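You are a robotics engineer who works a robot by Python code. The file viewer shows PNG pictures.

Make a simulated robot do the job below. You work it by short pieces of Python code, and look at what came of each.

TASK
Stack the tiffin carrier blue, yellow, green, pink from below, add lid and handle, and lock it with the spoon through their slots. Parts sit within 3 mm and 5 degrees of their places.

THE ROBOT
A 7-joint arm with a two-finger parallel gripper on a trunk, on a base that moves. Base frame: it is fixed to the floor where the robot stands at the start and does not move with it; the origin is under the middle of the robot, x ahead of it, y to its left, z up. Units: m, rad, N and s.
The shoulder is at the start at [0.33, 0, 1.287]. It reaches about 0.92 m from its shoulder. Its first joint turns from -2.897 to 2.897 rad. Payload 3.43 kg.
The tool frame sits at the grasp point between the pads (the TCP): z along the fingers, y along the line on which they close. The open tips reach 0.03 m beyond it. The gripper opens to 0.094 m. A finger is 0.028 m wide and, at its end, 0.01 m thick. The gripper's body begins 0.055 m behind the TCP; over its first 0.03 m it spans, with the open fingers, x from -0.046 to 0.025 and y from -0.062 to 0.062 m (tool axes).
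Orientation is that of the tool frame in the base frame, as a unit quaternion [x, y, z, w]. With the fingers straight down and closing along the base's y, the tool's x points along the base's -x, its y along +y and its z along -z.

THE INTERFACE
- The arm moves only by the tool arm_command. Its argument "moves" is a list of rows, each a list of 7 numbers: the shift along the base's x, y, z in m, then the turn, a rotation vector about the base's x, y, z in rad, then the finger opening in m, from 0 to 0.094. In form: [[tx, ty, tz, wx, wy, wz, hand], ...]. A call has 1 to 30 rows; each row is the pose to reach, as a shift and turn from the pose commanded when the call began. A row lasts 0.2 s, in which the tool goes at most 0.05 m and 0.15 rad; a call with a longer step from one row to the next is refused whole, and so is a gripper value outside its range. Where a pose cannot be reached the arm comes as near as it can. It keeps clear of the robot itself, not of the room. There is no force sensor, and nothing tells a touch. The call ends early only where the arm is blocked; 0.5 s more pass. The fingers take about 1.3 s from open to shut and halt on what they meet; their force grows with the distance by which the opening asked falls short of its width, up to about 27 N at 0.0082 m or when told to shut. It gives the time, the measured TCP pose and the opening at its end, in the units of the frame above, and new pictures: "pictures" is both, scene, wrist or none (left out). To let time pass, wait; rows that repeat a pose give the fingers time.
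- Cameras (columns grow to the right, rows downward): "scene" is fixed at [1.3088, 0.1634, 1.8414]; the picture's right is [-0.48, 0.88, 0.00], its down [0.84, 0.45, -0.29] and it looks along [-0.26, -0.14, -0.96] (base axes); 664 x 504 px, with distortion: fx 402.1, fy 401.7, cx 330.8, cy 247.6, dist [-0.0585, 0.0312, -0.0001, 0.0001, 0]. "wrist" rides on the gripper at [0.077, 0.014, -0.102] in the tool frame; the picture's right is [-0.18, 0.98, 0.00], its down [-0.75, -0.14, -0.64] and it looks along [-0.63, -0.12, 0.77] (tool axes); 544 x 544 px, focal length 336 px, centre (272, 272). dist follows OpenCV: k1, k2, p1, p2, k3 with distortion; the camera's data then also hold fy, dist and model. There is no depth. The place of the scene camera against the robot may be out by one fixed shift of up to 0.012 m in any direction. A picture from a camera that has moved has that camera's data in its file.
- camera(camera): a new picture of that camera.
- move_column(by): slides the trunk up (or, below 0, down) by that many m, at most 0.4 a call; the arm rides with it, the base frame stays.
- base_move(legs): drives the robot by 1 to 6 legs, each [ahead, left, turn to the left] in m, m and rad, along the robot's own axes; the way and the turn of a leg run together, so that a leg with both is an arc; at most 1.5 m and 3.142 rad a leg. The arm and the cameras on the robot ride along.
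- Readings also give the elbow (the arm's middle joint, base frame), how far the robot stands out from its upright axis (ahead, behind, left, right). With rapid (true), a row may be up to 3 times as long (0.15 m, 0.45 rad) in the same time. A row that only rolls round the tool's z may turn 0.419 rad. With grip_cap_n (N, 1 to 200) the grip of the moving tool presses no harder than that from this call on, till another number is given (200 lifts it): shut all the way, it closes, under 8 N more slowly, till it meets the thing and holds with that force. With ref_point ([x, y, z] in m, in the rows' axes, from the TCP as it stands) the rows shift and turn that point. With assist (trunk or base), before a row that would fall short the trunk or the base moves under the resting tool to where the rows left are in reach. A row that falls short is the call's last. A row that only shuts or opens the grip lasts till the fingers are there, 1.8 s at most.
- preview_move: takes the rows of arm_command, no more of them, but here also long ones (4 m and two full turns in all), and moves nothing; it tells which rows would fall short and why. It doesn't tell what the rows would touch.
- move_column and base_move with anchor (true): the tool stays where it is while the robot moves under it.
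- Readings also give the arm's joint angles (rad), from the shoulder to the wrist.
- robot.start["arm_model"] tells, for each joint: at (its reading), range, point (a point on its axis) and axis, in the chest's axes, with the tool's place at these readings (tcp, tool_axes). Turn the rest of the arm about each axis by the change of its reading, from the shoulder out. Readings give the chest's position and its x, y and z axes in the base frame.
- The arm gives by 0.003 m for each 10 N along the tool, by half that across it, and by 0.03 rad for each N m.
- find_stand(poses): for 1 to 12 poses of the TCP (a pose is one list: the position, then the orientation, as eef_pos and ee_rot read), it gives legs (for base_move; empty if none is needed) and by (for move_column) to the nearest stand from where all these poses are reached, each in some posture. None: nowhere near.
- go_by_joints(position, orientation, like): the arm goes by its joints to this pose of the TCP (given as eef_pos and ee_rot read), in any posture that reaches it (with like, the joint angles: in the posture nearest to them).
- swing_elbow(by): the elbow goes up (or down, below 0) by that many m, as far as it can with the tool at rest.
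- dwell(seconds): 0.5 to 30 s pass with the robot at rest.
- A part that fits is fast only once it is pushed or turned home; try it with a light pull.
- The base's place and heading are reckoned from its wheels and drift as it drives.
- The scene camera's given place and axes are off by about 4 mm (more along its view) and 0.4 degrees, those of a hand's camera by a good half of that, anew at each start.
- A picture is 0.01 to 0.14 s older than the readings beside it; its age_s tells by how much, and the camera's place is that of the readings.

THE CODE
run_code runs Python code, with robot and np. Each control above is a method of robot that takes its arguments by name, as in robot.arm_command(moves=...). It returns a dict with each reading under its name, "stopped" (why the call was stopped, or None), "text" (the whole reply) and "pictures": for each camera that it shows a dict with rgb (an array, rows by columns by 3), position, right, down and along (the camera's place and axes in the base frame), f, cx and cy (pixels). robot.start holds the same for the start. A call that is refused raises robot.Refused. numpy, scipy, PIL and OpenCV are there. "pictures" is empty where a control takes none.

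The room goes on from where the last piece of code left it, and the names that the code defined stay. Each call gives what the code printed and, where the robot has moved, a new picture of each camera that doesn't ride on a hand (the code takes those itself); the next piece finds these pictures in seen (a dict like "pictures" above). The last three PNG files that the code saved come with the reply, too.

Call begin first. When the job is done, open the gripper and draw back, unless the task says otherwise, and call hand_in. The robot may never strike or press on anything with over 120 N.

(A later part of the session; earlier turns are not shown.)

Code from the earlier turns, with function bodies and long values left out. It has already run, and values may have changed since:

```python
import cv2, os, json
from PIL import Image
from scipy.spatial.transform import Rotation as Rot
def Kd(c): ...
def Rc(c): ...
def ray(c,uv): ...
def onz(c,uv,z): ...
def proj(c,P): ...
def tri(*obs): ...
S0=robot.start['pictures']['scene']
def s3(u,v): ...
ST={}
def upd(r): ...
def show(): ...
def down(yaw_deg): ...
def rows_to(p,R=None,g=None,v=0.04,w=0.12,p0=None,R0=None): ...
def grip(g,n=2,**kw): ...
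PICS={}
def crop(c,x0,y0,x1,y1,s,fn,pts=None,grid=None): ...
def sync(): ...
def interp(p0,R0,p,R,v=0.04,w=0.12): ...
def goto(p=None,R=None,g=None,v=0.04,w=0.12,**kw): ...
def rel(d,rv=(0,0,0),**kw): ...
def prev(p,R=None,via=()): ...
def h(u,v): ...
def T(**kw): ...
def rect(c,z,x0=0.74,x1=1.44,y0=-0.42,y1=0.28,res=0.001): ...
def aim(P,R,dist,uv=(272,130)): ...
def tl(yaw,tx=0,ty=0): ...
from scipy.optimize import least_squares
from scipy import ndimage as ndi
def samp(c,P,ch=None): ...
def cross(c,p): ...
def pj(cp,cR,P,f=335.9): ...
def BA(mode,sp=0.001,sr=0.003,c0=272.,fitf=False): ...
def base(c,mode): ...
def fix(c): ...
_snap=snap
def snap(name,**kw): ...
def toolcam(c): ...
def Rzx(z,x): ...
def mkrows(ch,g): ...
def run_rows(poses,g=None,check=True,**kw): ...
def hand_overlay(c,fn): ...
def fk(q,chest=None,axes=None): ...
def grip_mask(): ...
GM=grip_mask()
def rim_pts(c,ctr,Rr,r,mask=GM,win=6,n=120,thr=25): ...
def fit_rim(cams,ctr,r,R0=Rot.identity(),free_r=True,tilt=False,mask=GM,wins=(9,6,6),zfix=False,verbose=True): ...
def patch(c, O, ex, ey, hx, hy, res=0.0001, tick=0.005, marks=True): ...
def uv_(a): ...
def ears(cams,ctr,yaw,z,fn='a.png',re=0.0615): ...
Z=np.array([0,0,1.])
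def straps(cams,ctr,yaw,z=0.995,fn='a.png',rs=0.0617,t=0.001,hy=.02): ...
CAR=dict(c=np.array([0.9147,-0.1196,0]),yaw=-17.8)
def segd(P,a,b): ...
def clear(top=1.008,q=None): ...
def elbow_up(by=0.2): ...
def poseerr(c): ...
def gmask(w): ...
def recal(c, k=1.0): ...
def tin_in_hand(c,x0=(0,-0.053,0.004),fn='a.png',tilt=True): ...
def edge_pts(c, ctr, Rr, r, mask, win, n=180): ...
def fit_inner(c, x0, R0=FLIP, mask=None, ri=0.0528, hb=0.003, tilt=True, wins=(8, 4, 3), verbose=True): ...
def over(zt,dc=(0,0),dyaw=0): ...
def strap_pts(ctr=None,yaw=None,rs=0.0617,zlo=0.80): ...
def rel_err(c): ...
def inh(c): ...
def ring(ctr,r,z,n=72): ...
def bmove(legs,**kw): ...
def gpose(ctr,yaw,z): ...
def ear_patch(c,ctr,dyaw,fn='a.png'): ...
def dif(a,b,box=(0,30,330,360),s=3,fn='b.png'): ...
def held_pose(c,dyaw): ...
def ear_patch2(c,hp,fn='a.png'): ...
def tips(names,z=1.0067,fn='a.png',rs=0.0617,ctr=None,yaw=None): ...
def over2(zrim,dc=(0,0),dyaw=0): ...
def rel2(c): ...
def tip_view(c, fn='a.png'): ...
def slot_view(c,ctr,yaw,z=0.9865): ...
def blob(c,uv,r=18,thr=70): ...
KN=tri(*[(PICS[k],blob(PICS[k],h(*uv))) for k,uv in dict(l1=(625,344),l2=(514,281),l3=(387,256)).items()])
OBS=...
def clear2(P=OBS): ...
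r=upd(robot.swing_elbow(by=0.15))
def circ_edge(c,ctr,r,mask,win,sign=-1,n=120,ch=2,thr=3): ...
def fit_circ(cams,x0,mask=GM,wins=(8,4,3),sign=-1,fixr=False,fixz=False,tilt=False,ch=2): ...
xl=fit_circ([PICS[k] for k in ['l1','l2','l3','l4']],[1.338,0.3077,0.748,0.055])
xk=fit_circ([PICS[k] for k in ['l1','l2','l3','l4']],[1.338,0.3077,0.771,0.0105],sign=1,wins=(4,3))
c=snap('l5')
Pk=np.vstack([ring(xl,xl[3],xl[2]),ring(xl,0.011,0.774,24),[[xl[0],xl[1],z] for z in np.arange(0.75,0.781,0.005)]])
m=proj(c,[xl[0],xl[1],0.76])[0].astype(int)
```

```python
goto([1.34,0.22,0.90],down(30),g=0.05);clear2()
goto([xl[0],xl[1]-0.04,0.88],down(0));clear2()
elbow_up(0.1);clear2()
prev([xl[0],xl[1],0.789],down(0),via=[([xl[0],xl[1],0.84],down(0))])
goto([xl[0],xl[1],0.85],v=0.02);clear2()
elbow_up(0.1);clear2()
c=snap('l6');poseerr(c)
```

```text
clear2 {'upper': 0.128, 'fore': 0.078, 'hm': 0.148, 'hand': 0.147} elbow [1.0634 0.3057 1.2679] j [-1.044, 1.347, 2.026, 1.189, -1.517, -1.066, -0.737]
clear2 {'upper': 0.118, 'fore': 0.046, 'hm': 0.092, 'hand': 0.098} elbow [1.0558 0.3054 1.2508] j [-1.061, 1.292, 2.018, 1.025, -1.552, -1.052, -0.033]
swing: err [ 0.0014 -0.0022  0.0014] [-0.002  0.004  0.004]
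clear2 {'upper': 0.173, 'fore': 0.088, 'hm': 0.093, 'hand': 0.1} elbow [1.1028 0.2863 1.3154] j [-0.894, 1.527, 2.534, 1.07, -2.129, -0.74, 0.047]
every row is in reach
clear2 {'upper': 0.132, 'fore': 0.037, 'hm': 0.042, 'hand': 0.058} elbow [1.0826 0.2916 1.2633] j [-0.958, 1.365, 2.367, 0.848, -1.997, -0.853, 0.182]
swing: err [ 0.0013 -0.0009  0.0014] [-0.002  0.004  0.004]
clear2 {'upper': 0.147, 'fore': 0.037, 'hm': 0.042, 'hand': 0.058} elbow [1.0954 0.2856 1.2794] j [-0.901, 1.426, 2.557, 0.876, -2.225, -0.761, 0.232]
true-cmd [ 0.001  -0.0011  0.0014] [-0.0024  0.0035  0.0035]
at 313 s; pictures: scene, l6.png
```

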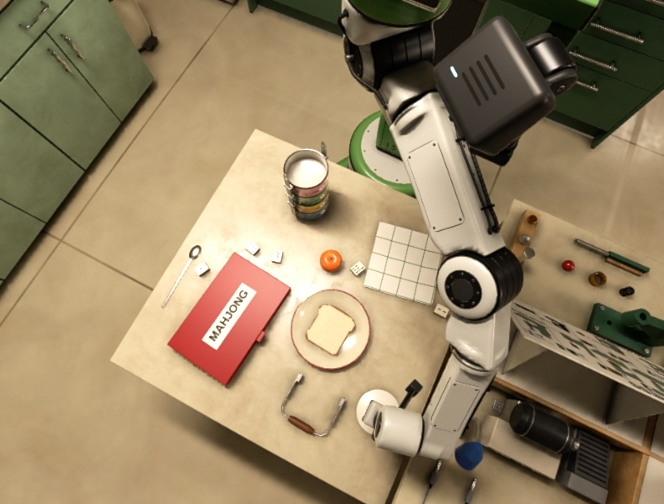

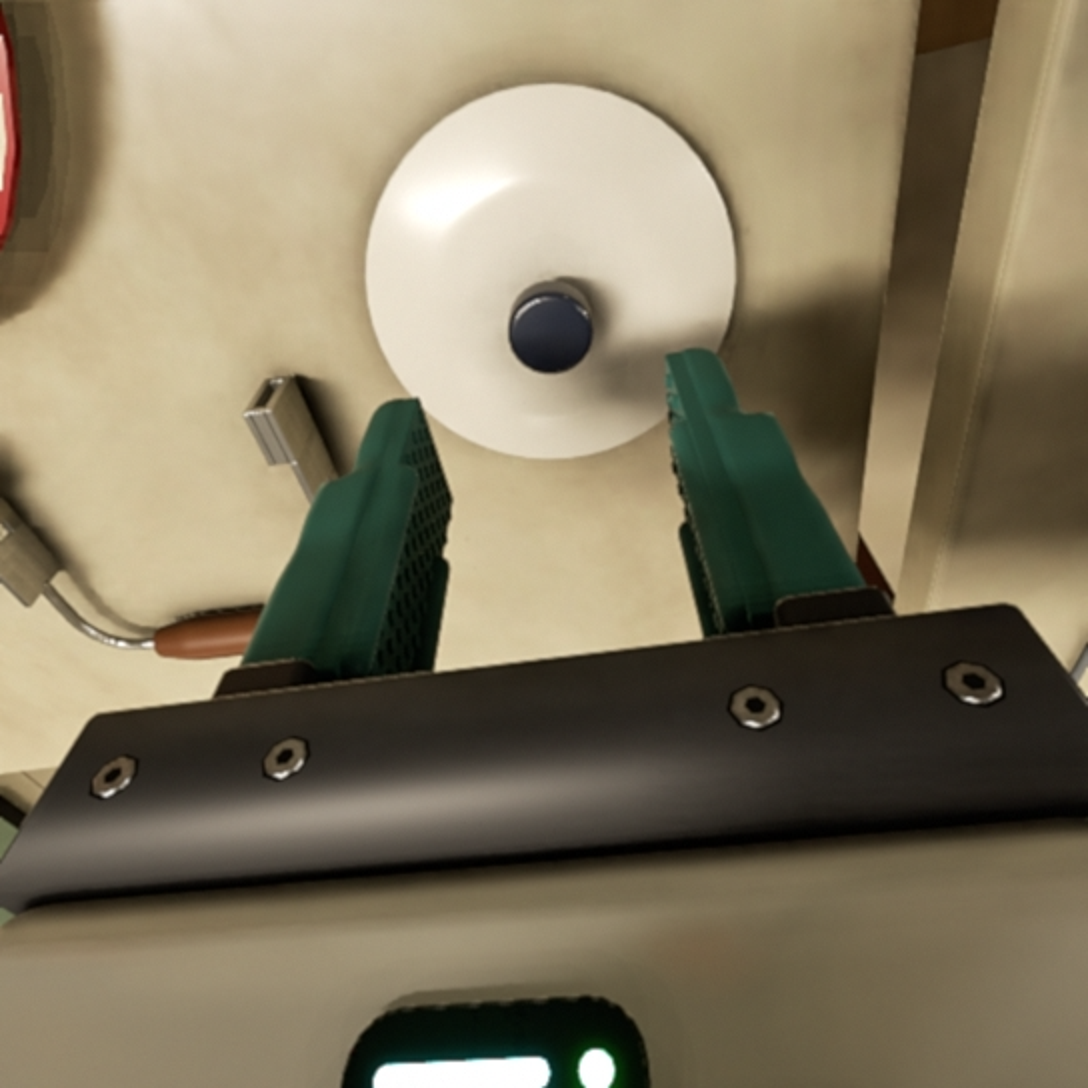

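```python
recal(c,0.7)
goto([xl[0],xl[1],0.815],down(0),v=0.012);clear2()
sc1=_snap('sc',cam='scene',save=False)
goto([xl[0],xl[1],0.789],down(0),v=0.007);clear2()
c=snap('l7');poseerr(c)
sc=_snap('sc',cam='scene',save=False)
Image.fromarray(np.hstack([crop(q,370,270,540,490,4,None) for q in (S0,sc)])).save('a.png')
x=fit_circ([toolcam(c)],[0,0,0.0405,0.0552],mask=gmask(c['w']),fixr=True)
```

```text
clear2 {'upper': 0.133, 'fore': 0.026, 'hm': 0.031, 'hand': 0.058} elbow [1.0907 0.2715 1.2402] j [-0.894, 1.302, 2.492, 0.733, -2.164, -0.777, 0.274]
clear2 {'upper': 0.131, 'fore': 0.015, 'hm': 0.02, 'hand': 0.058} elbow [1.0862 0.2553 1.2046] j [-0.885, 1.19, 2.361, 0.586, -2.056, -0.826, 0.323]
true-cmd [0.0003 0.0004 0.001 ] [ 0.0018 -0.0039  0.0033]
circ [ 0.0006 -0.0004  0.0422  0.0552  0.      0.    ] [84] mad 0.103
at 317 s; pictures: scene, l7.png, a.png
```

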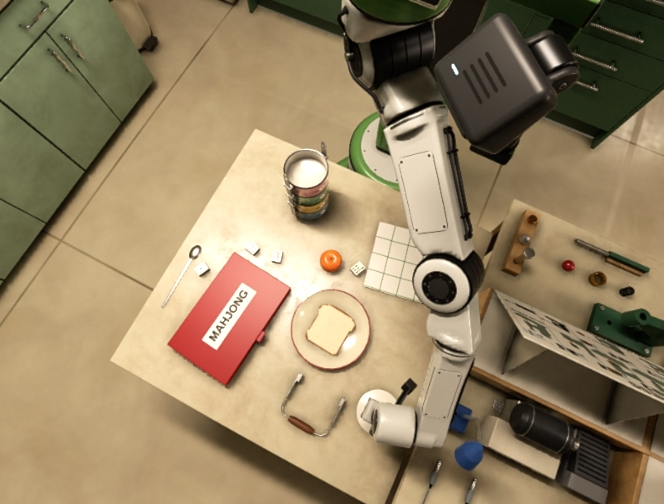

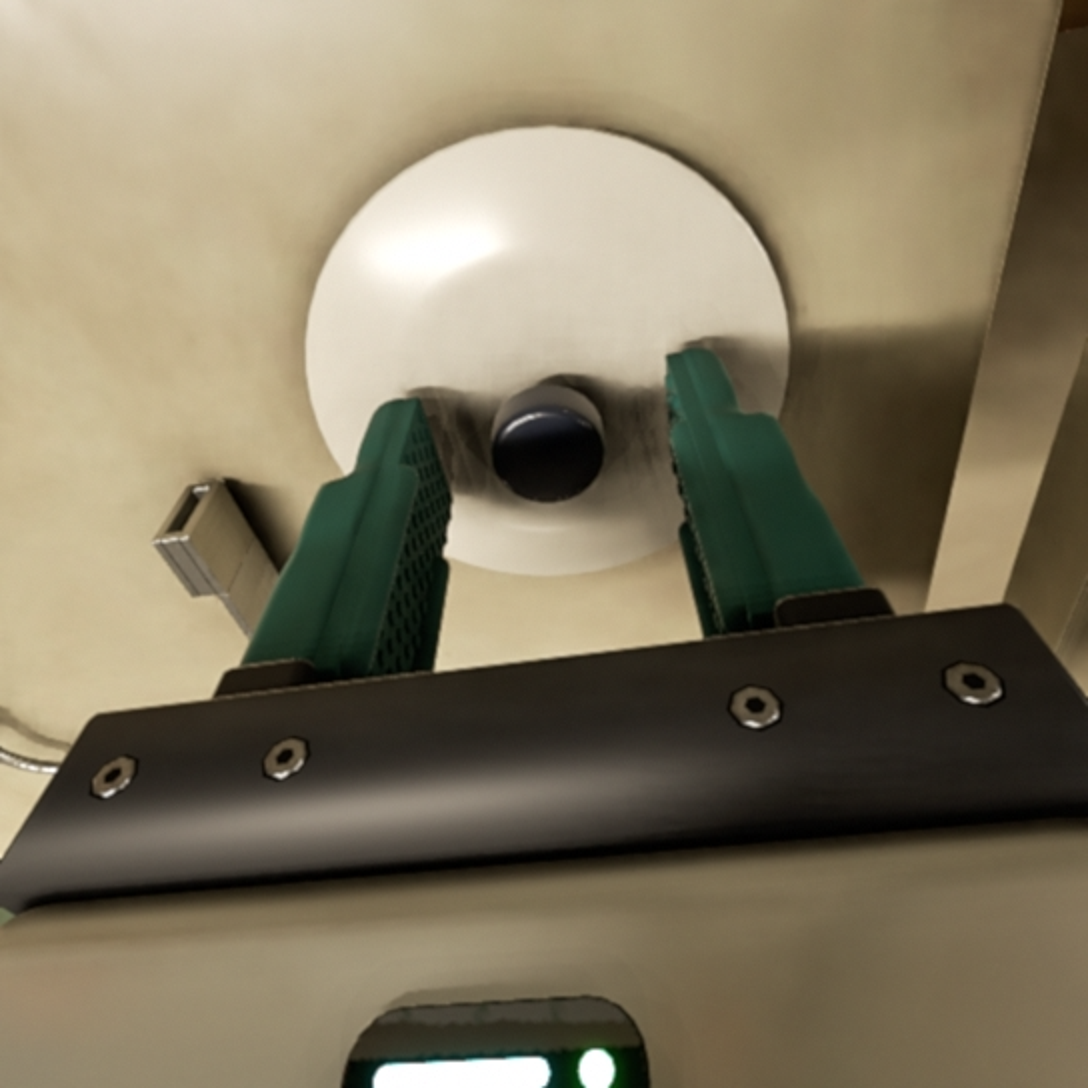

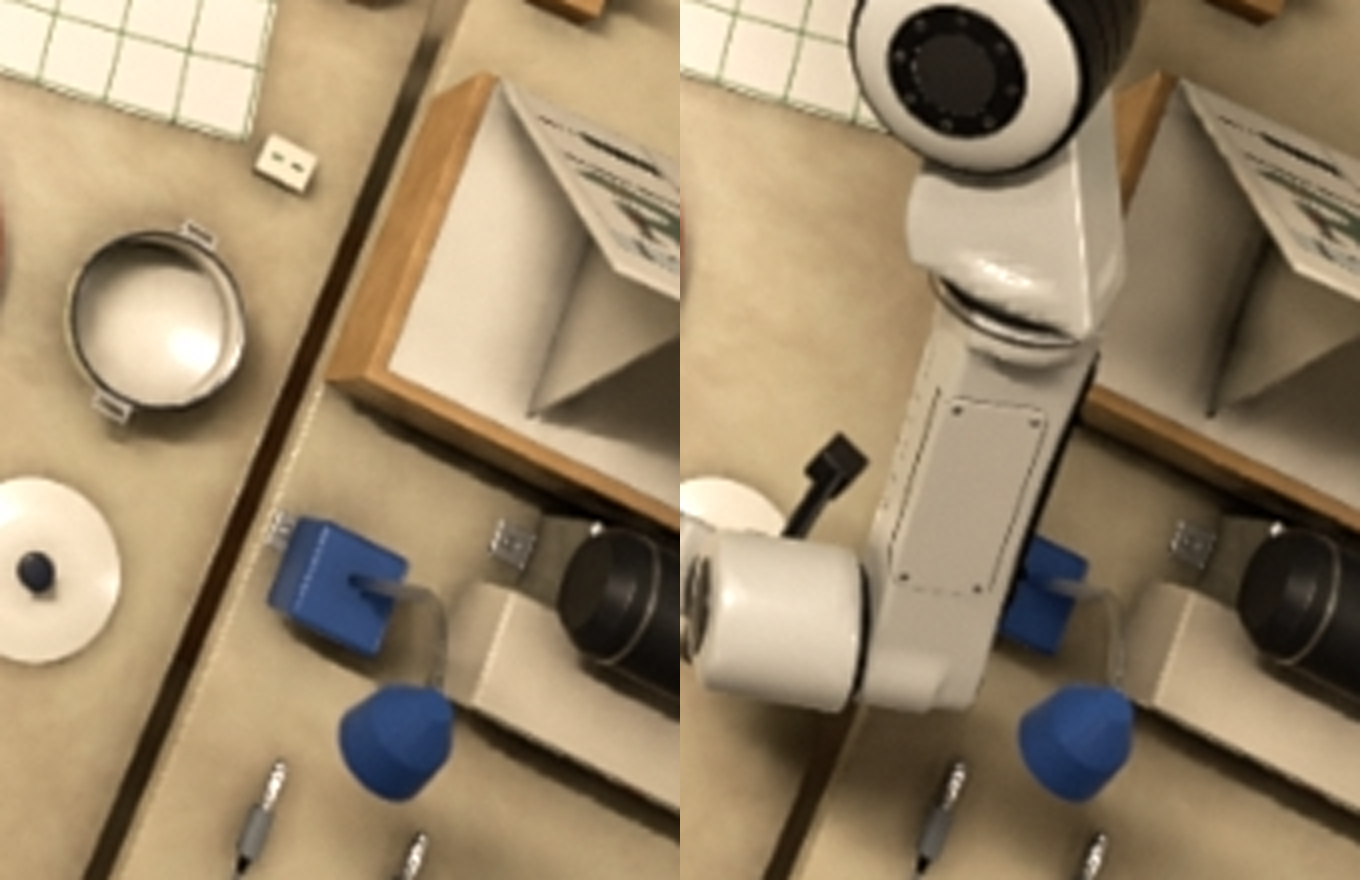

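```python
rel([0,0,-0.001])
grip(0.028);grip(0.0);print(ST['w'])
c=snap('l8',save=False);x=fit_circ([toolcam(c)],[0,0,0.041,0.0552],mask=gmask(c['w']),fixr=True,tilt=True)
rel([0,-0.005,0.03],v=0.01);clear2()
rel([0,-0.09,0.05],v=0.02);clear2()
goto([1.28,0.10,1.05],v=0.03);clear2()
c=snap('l9');x=fit_circ([toolcam(c)],[0,0,0.041,0.0552],mask=gmask(c['w']),fixr=True,tilt=True);print(ST['w'])
```

```text
0.0224
circ [0.0008 0.0003 0.0409 0.0552 0.0049 0.0023] [85] mad 0.085
clear2 {'upper': 0.122, 'fore': 0.03, 'hm': 0.035, 'hand': 0.064} elbow [1.0757 0.2752 1.2225] j [-0.956, 1.229, 2.215, 0.723, -1.831, -0.892, 0.208]
clear2 {'upper': 0.137, 'fore': 0.087, 'hm': 0.137, 'hand': 0.152} elbow [1.0807 0.2925 1.2702] j [-0.972, 1.36, 2.18, 1.126, -1.632, -0.93, -0.202]
clear2 {'upper': 0.155, 'fore': 0.154, 'hm': 0.338, 'hand': 0.277} elbow [1.0477 0.3271 1.3144] j [-1.119, 1.438, 1.761, 1.785, -1.395, -1.414, -0.695]
circ [0.0008 0.0003 0.0405 0.0552 0.0074 0.0116] [74] mad 0.136
0.0224
at 326 s; pictures: scene, l9.png
```

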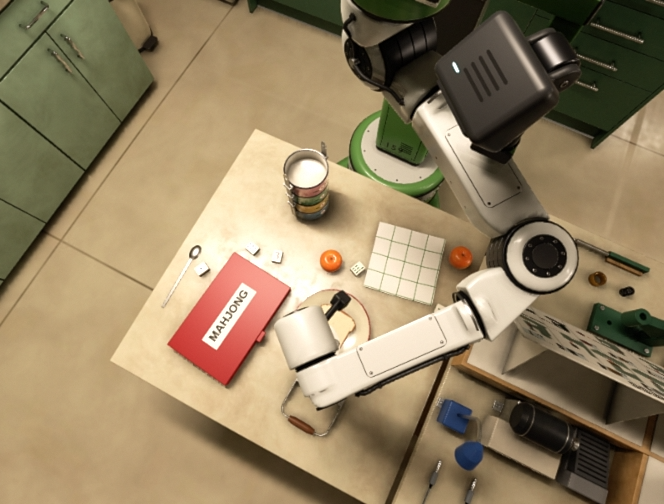

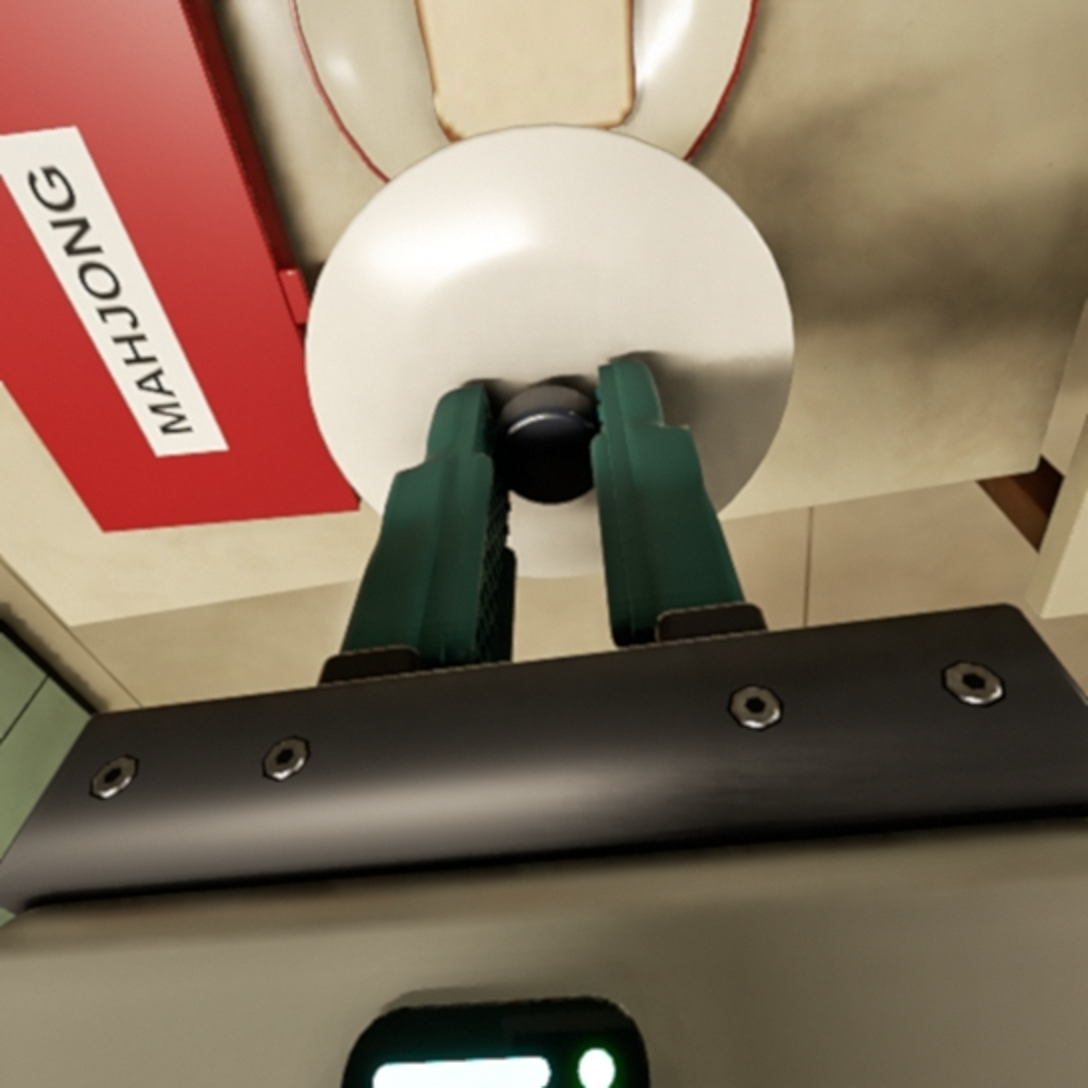

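```python
LH=np.array([0.0008,0.0003,0.0407])
goto([1.26,0.06,1.11],v=0.03)
bmove([[-0.26,-0.03,0]])
s,n=uv_(CAR['yaw'])
goto(CAR['c']+n*0.10+s*0.0+Z*1.10,down(-18),v=0.03);c=snap('u0');poseerr(c);recal(c,0.6)
goto(CAR['c']-n*0.10-s*0.0+Z*1.10,down(-18),v=0.03);c=snap('u1');poseerr(c)
tips(['u0','u1'])
```

```text
t 329.6 p [1.0131 0.0252 1.1109] q [0.005 1.    0.001 0.002] w 0.0224 
 j [-1.091, 1.433, 1.604, 1.923, -1.426, -1.587, -0.834] elbow [0.8126, 0.2887, 1.3161] base [0.2788, -0.0135, -0.014] chest [0.6086, -0.0166, 1.3683]
[0.829, 0.449, 0.384, 0.335]
true-cmd [-0.0003 -0.0007 -0.0005] [-0.0026 -0.0014  0.004 ]
true-cmd [0.0007 0.0039 0.0019] [-0.0014 -0.0013  0.0027]
at 334 s; pictures: scene, u0.png, u1.png, a.png
```

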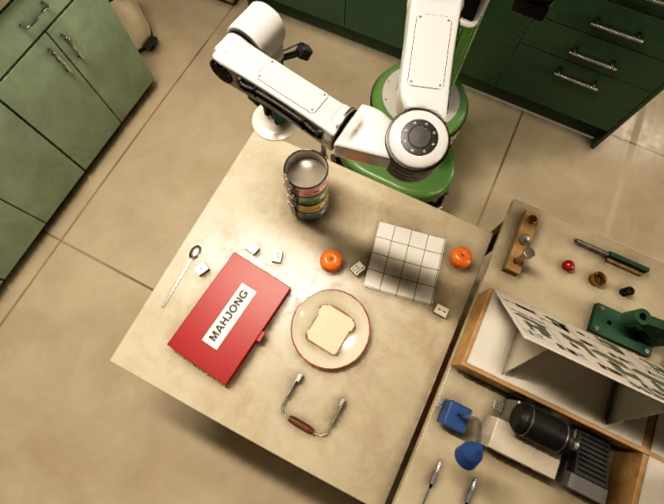

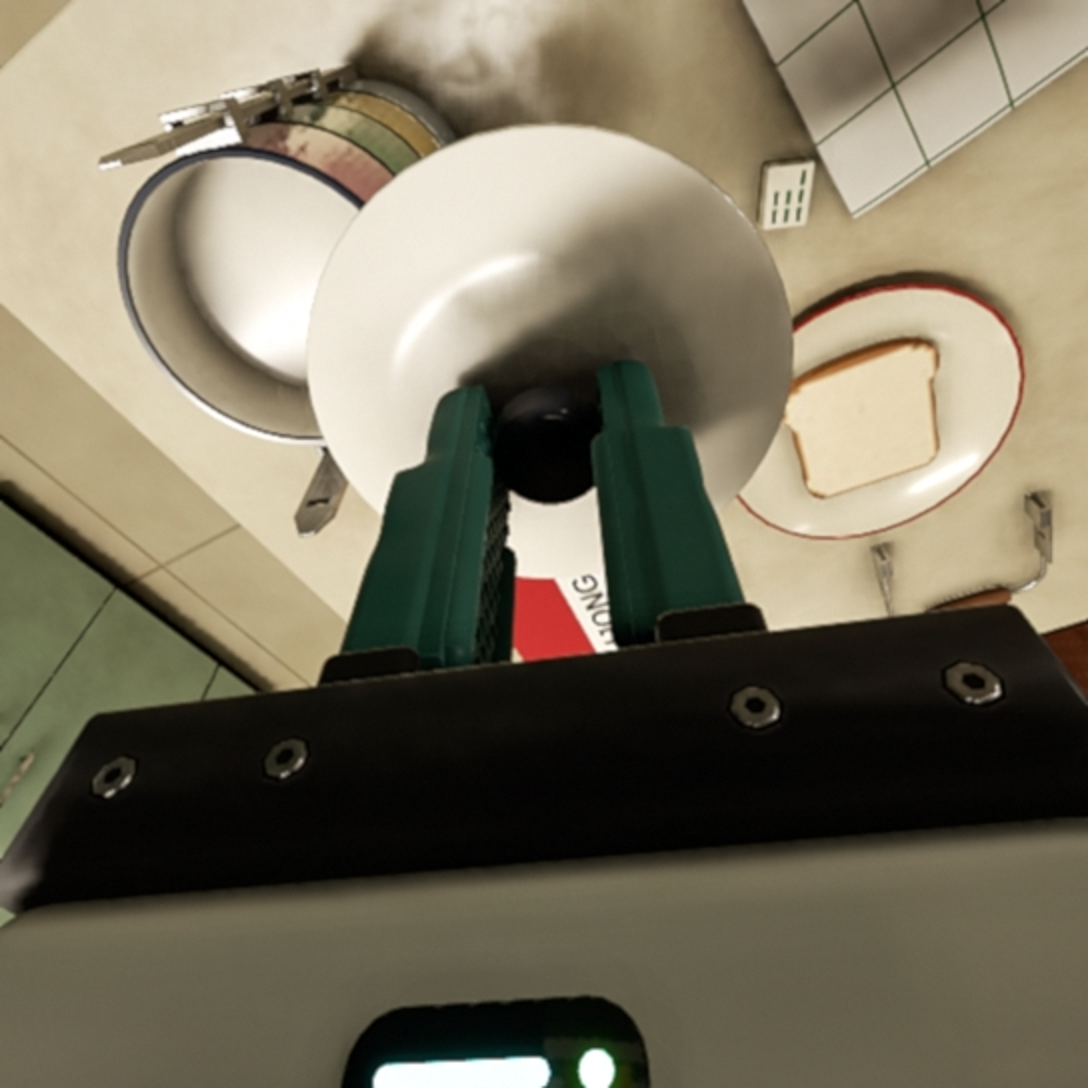

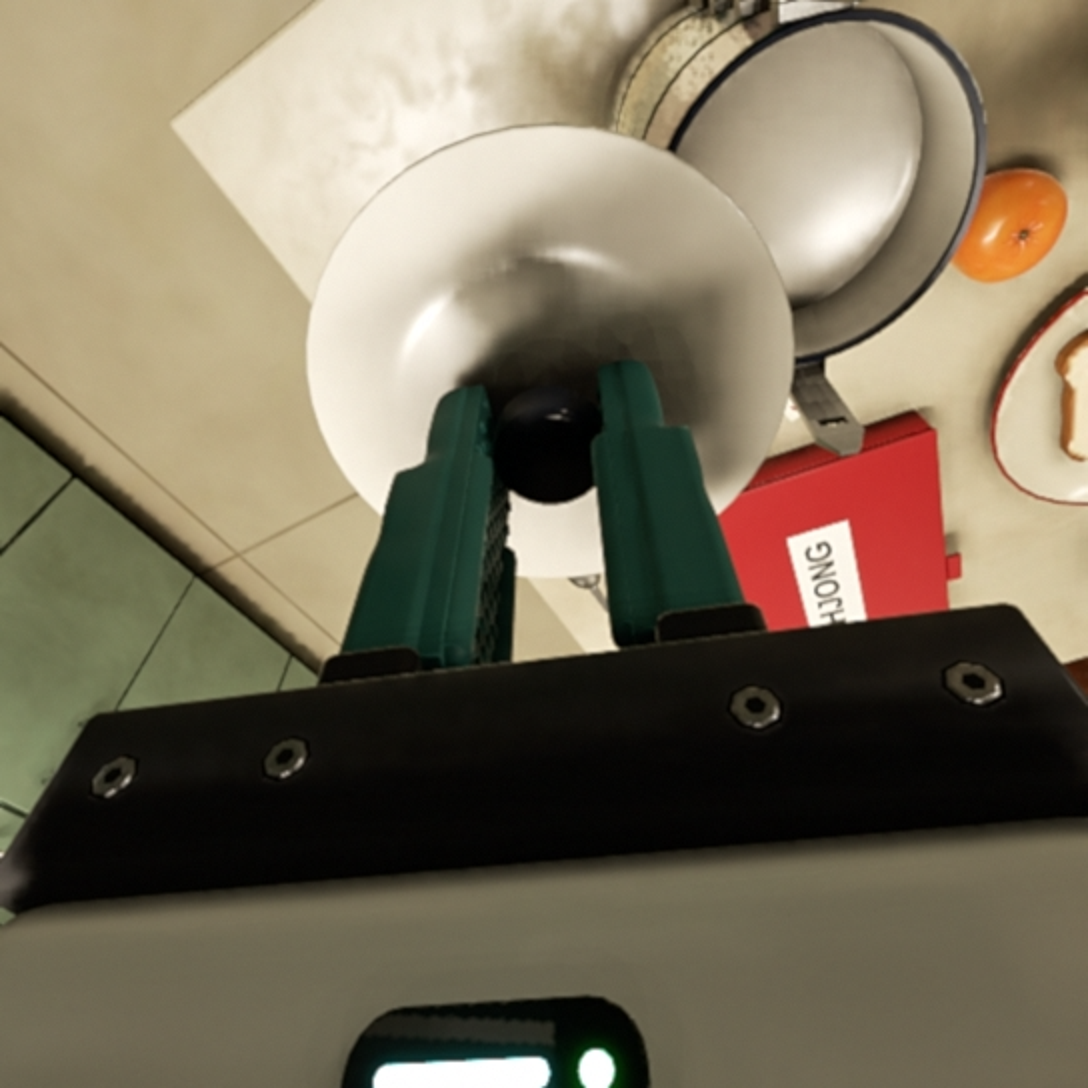

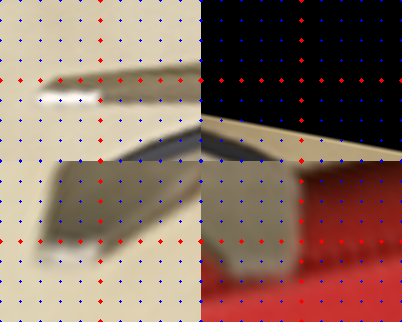

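```python
CAR['c']=CAR['c']+0.0021*s-0.0034*n
LM=gmask(0.0224).copy();cv2.fillConvexPoly(LM,cv2.convexHull(proj(toolcam(c),ring(LH,0.057,LH[2])).astype(np.int32)),1)
x=fit_rim([PICS['u0'],PICS['u1']],[*CAR['c'][:2],0.9505],0.054,free_r=False,mask=LM);print(CAR)
for k in ['u0','u1']: fit_rim([PICS[k]],[*CAR['c'][:2],0.9505],0.054,free_r=False,mask=LM,zfix=True)
RIM=np.array([x[0],x[1],0])
def lidpose(zl,dc=(0,0)):
    R=down(-18);return RIM+s*dc[0]+n*dc[1]+Z*zl-R.apply(LH),R
def lidrel(c):
    e=c['P']+c['R'].apply(LH)-RIM;print('lid-rim %.1f %.1f z %.4f'%(e@s*1000,e@n*1000,e[2]),'tilt',(c['R']*down(-18).inv()).as_rotvec())
goto(*lidpose(1.055),v=0.025);c=snap('u2',save=False);lidrel(c);recal(c,0.6)
goto(*lidpose(1.022),v=0.01);c=snap('u3');lidrel(c)
crop(c,130,0,420,160,5,'a.png',proj(c,np.vstack([strap_pts(zlo=0.95),ring(RIM,0.054,0.9505)])));
```

```text
rim [ 0.9116 -0.1247  0.9507  0.054  -0.     -0.    ] n [44, 72] mad 0.5128131252461496
{'c': array([ 0.9124, -0.1239,  0.    ]), 'yaw': -17.8}
rim [ 0.9113 -0.1245  0.9505  0.054   0.     -0.    ] n [45] mad 0.10265267649804542
rim [ 0.9119 -0.1247  0.9505  0.054  -0.     -0.    ] n [75] mad 0.3261316471581086
lid-rim -0.5 2.6 z 1.0551 tilt [0.004  0.004  0.0039]
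lid-rim -0.9 1.8 z 1.0213 tilt [-0.0045  0.0009 -0.0053]
at 337 s; pictures: scene, u3.png, a.png
```

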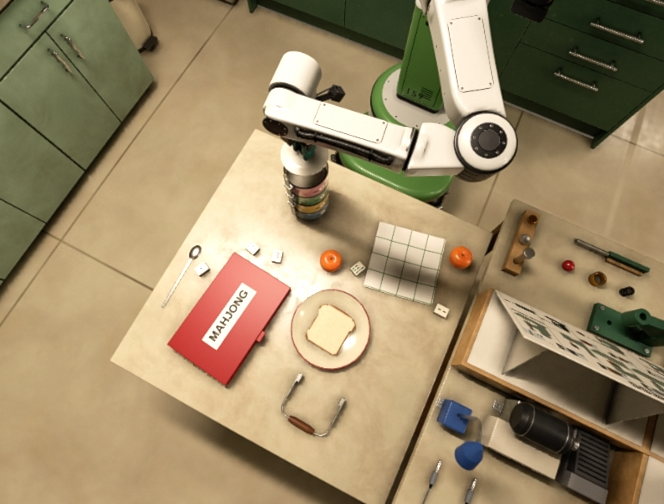

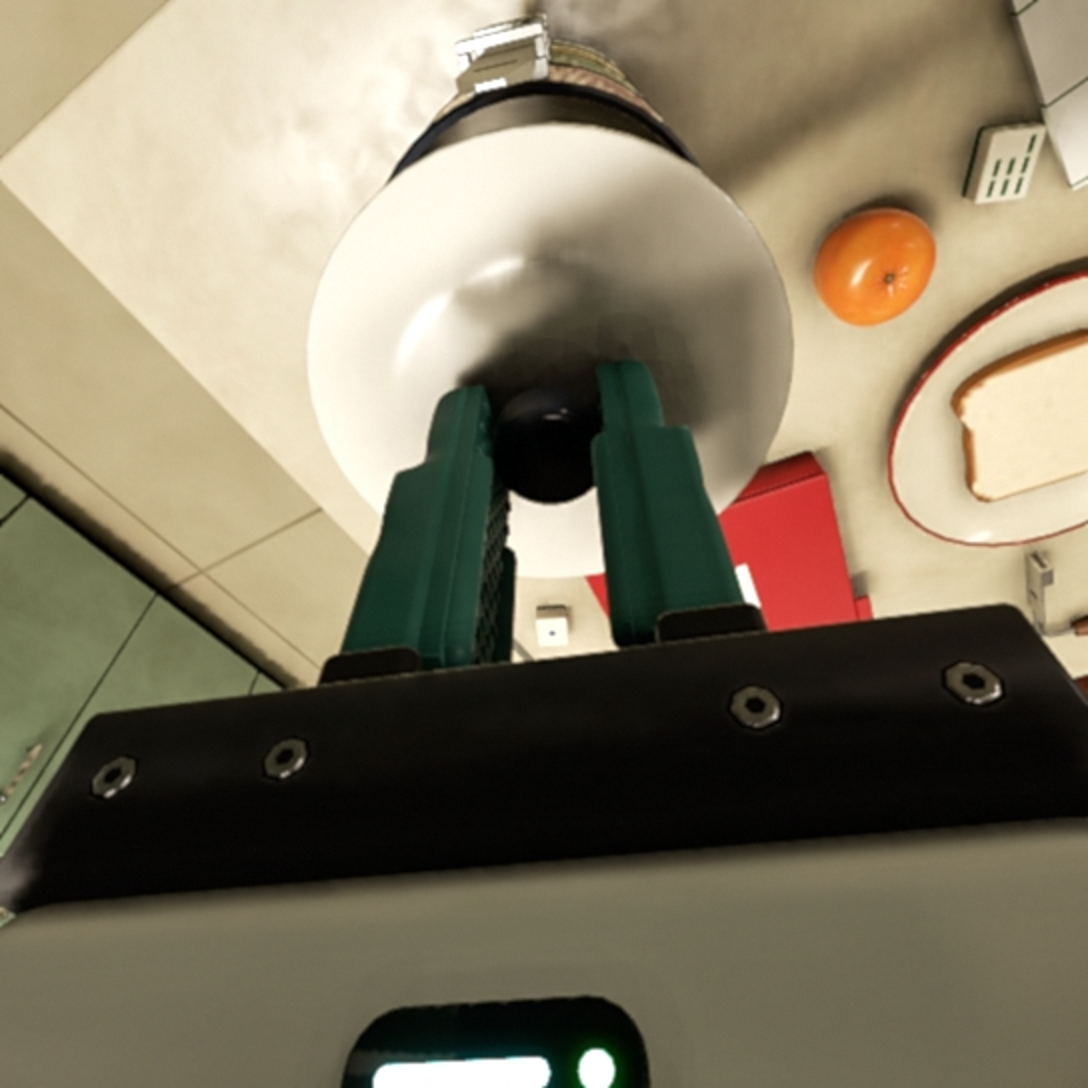

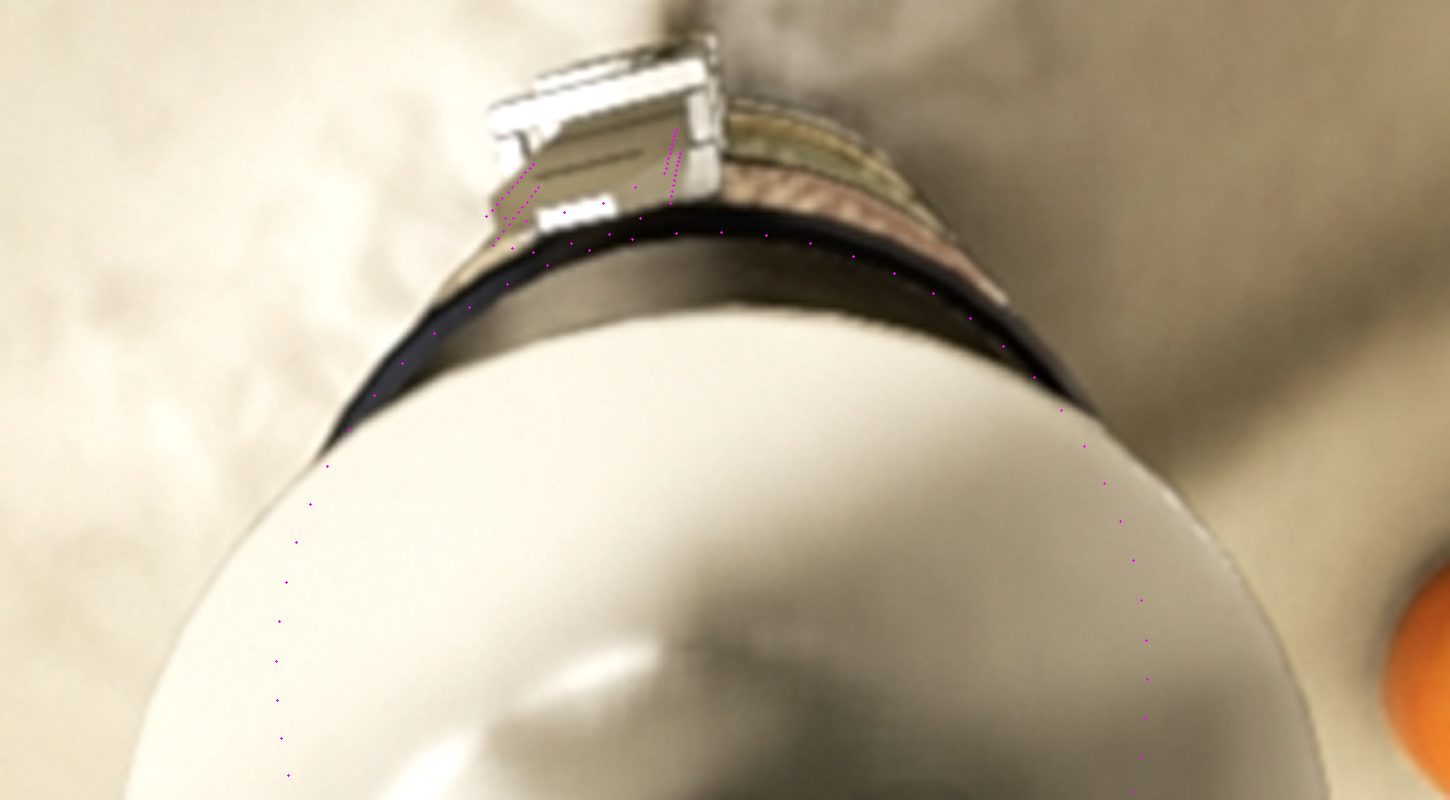

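```python
def rim_rel(c):
    x=fit_rim([c],[*RIM[:2],0.9505],0.054,free_r=False,mask=LM0,zfix=True,wins=(9,7))
    e=c['P']+c['R'].apply(LH)-x[:3];print('  seen lid-rim %.1f %.1f'%(e@s*1000,e@n*1000))
LM0=gmask(0.0224).copy();cv2.fillConvexPoly(LM0,cv2.convexHull(proj(toolcam(c),ring(LH,0.052,LH[2])).astype(np.int32)),1)
rim_rel(c)
goto(*lidpose(0.99,(0,-0.0012)),v=0.007);c=snap('u4',save=False);lidrel(c);rim_rel(c)
i1=crop(c,130,0,420,160,5,None,proj(c,np.vstack([ring(RIM,0.0553,0.952)])));
goto(*lidpose(0.968,(0,-0.0012)),v=0.005);c=snap('u5',save=False);lidrel(c)
i2=crop(c,130,0,420,160,5,None,proj(c,np.vstack([ring(RIM,0.0553,0.952)])));
Image.fromarray(np.vstack([i1,i2])).save('a.png')
```

```text
rim [ 0.9111 -0.1241  0.9505  0.054   0.     -0.    ] n [28] mad 0.3492180600858307
  seen lid-rim -0.2 1.3
lid-rim -0.0 -1.0 z 0.9906 tilt [-0.0042  0.0004 -0.0046]
rim [ 0.9115 -0.1241  0.9505  0.054   0.      0.    ] n [31] mad 0.4466234257967654
  seen lid-rim 0.3 -1.6
lid-rim -0.8 -1.5 z 0.9681 tilt [-0.0042  0.0005 -0.0056]
at 341 s; pictures: scene, a.png
```

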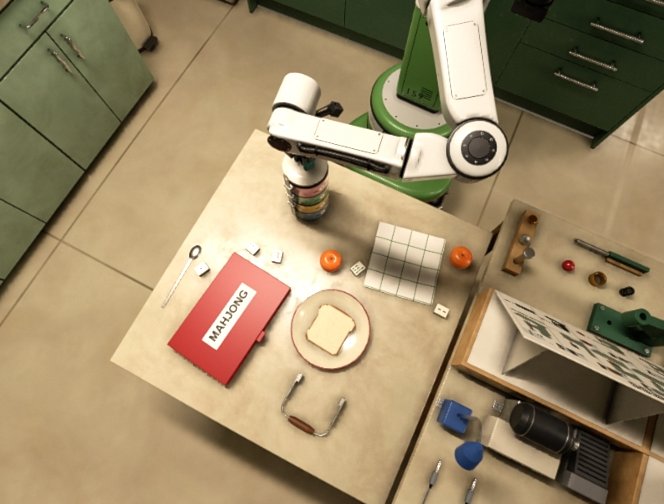

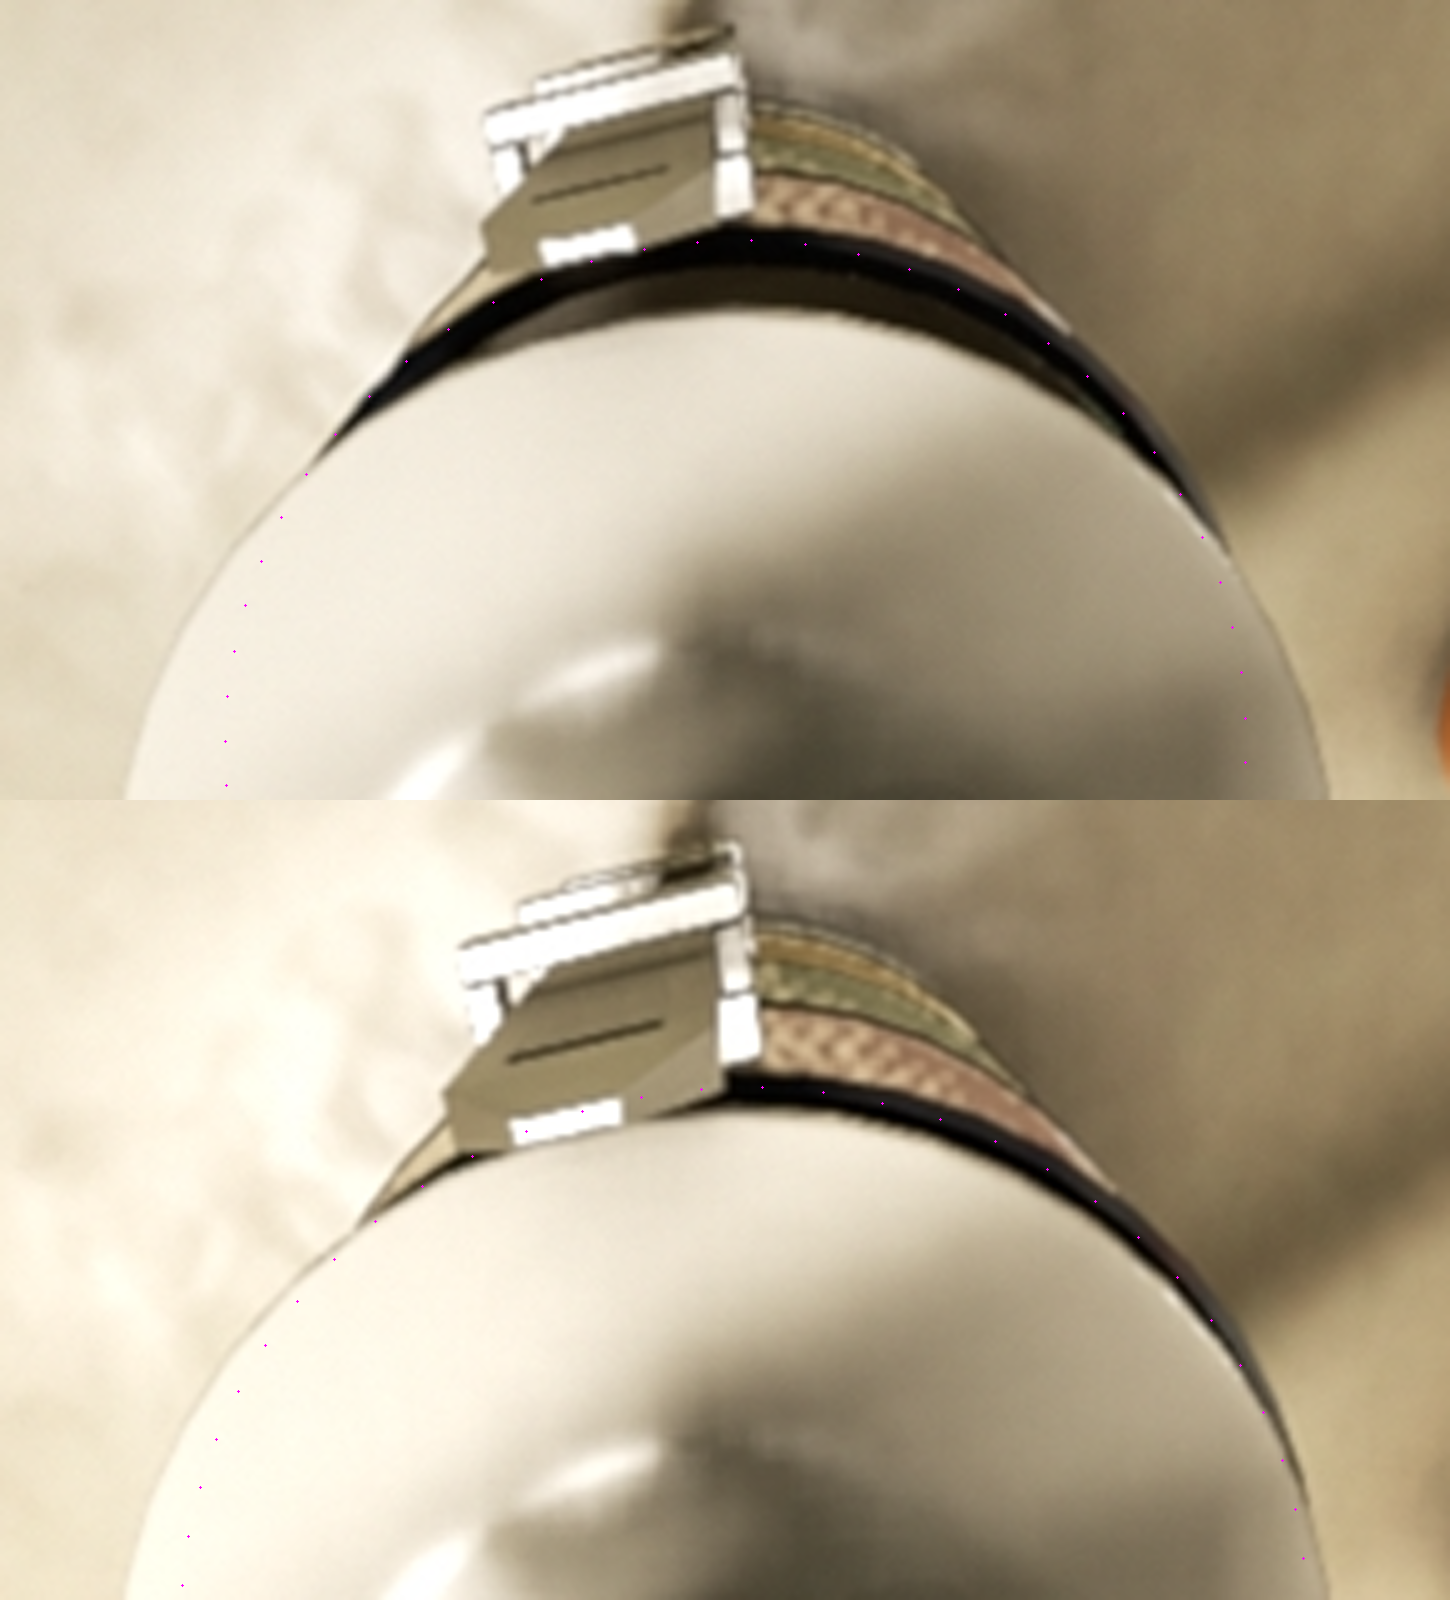

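```python
dc=(0.0004,0.0008)
for zl in (0.962,0.957,0.954,0.952,0.950):
    goto(*lidpose(zl,dc),v=0.003);c=snap('u6',save=False);print(zl,end=' ');lidrel(c)
    x=fit_circ([toolcam(c)],[0.0008,0.0003,0.041,0.0552],mask=gmask(c['w']),fixr=True,tilt=True,wins=(3,))
    if zl==0.962: i1=crop(c,130,0,420,160,5,None,proj(c,np.vstack([ring(RIM,0.0553,0.952)])))
i2=crop(c,130,0,420,160,5,None,proj(c,np.vstack([ring(RIM,0.0553,0.952)])));
Image.fromarray(np.vstack([i1,i2])).save('a.png')
```

```text
0.962 lid-rim -0.1 1.7 z 0.9629 tilt [-0.004   0.001  -0.0045]
circ [ 0.0007  0.0002  0.0422  0.0552  0.0211 -0.0205] [69] mad 0.226
0.957 lid-rim -0.4 -0.6 z 0.9571 tilt [-0.0047  0.0008 -0.0054]
circ [ 0.0007  0.0003  0.042   0.0552  0.0224 -0.0174] [68] mad 0.214
0.954 lid-rim 0.2 -0.0 z 0.9558 tilt [-0.0028 -0.0013 -0.006 ]
circ [ 0.0008  0.0003  0.0419  0.0552  0.0156 -0.0207] [69] mad 0.226
0.952 lid-rim 0.2 -0.2 z 0.9558 tilt [-0.0027 -0.0018 -0.006 ]
circ [ 0.0008  0.0003  0.0419  0.0552  0.0146 -0.02  ] [69] mad 0.241
err [-0.0006 -0.0009  0.0054] [-0.0023 -0.0017 -0.0053]
0.95 lid-rim 0.5 -0.1 z 0.9559 tilt [-0.0039 -0.005  -0.004 ]
circ [ 0.0008  0.0003  0.0419  0.0552  0.0147 -0.0188] [70] mad 0.253
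at 347 s; pictures: scene, a.png
```

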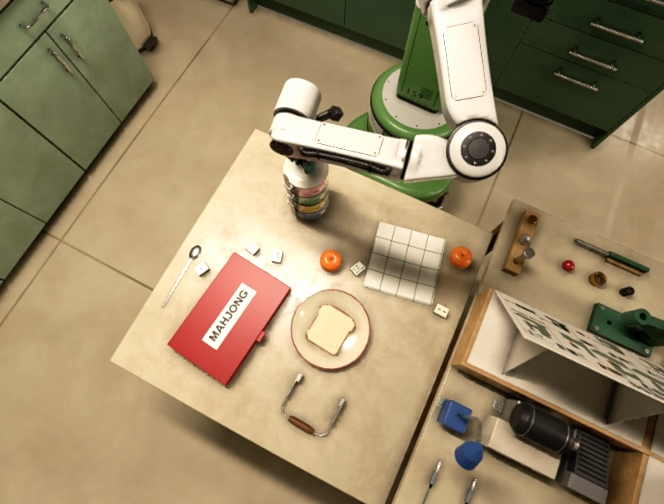

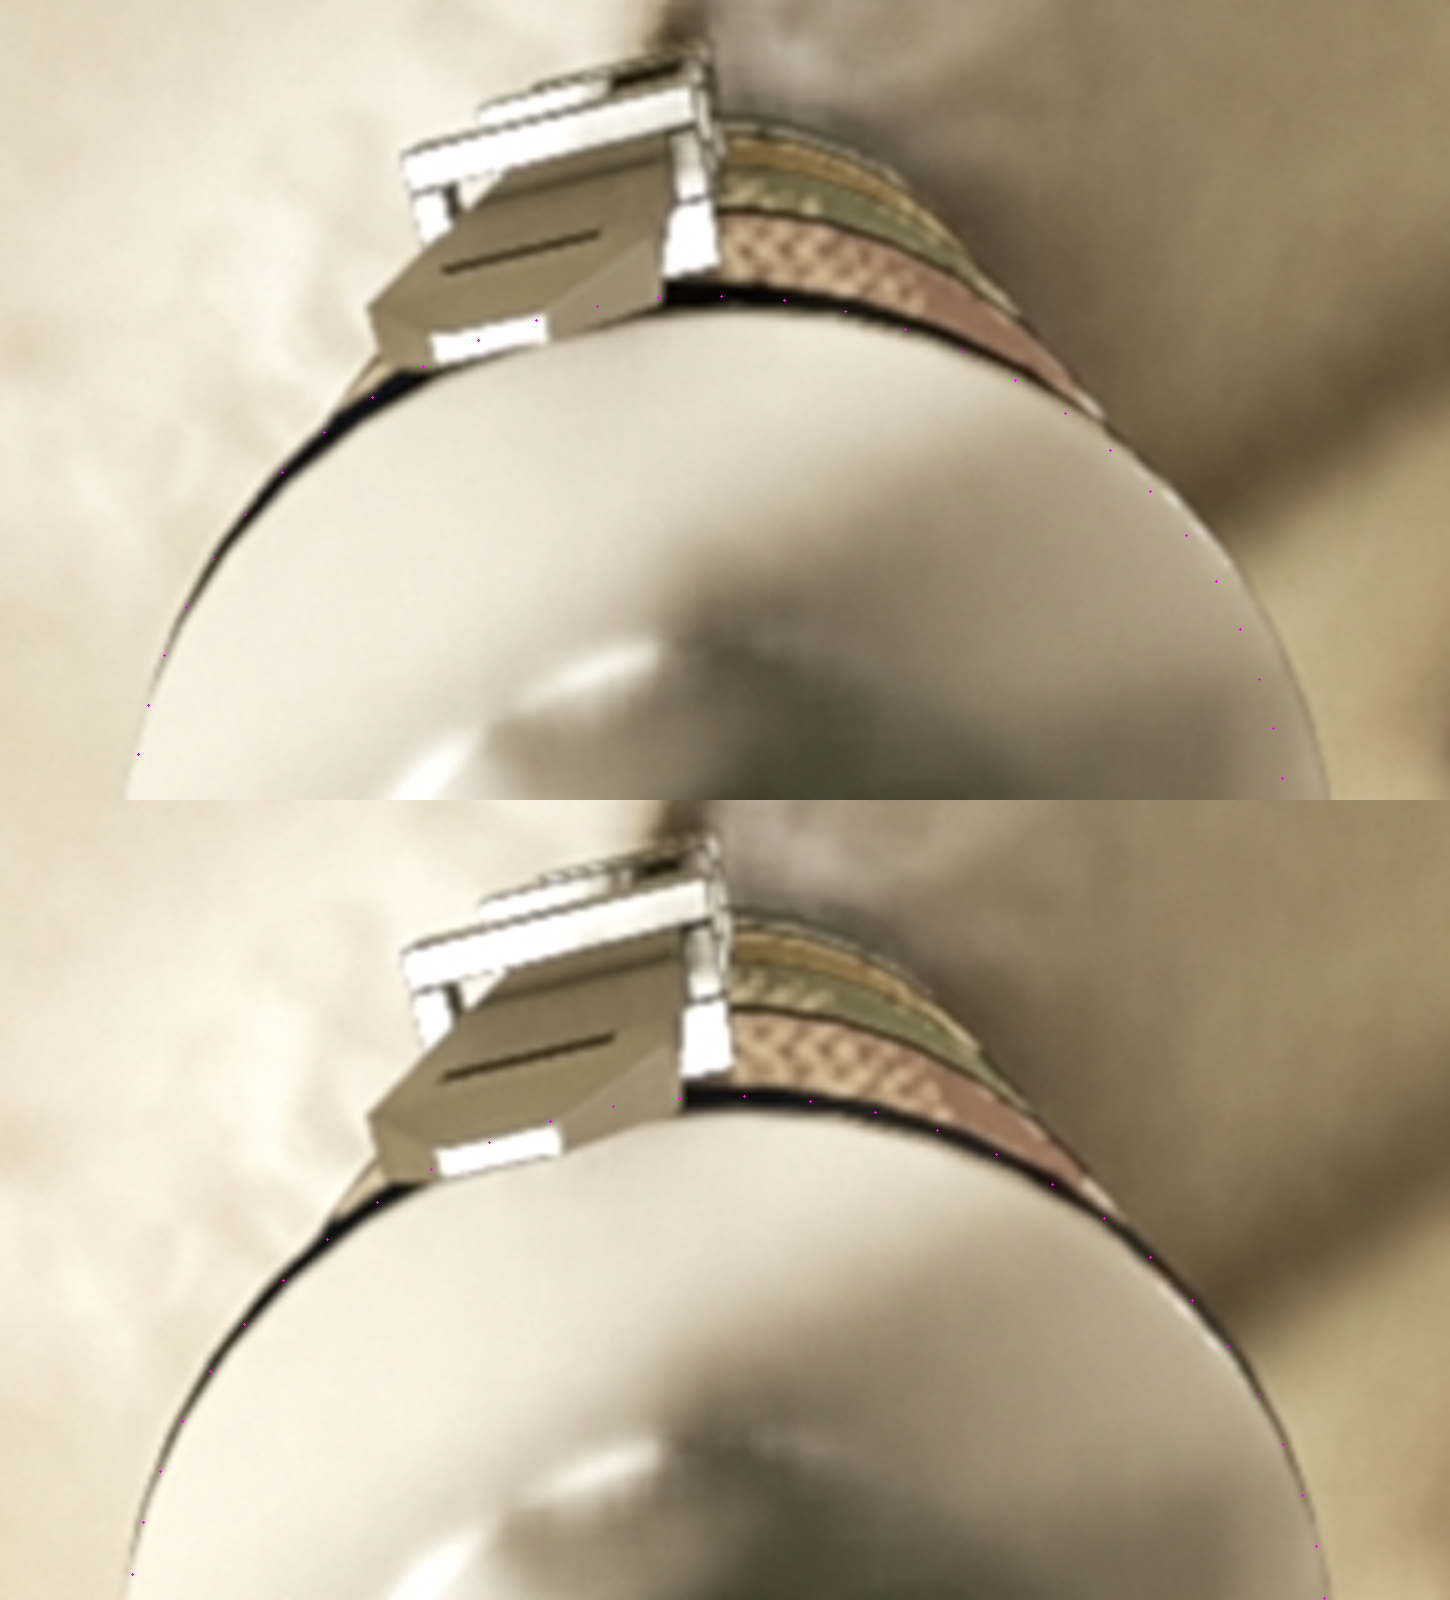

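```python
goto(*lidpose(0.955,dc),v=0.003)
grip(0.05)
goto(*lidpose(1.0),v=0.012)
goto(*lidpose(1.05),v=0.02)
grip(0.094)
c=snap('u7',save=False)
x=fit_circ([c],[*RIM[:2],0.955,0.0552],fixr=True,wins=(4,3))
# side view from the left of the carrier
Rs=Rzx(-n*np.sin(np.radians(45))-Z*np.cos(np.radians(45)),-Z)
pv=aim(RIM+Z*0.95,Rs,0.27,(272,170));print(pv)
mid=RIM+n*0.16+Z*1.09
prev(pv,Rs,via=[(mid,down(-108))])
```

```text
circ [ 0.912  -0.1246  0.9562  0.0552 -0.     -0.    ] [115] mad 0.214
[ 0.9543 -0.0097  1.0346]
every row is in reach
at 354 s; pictures: scene
```

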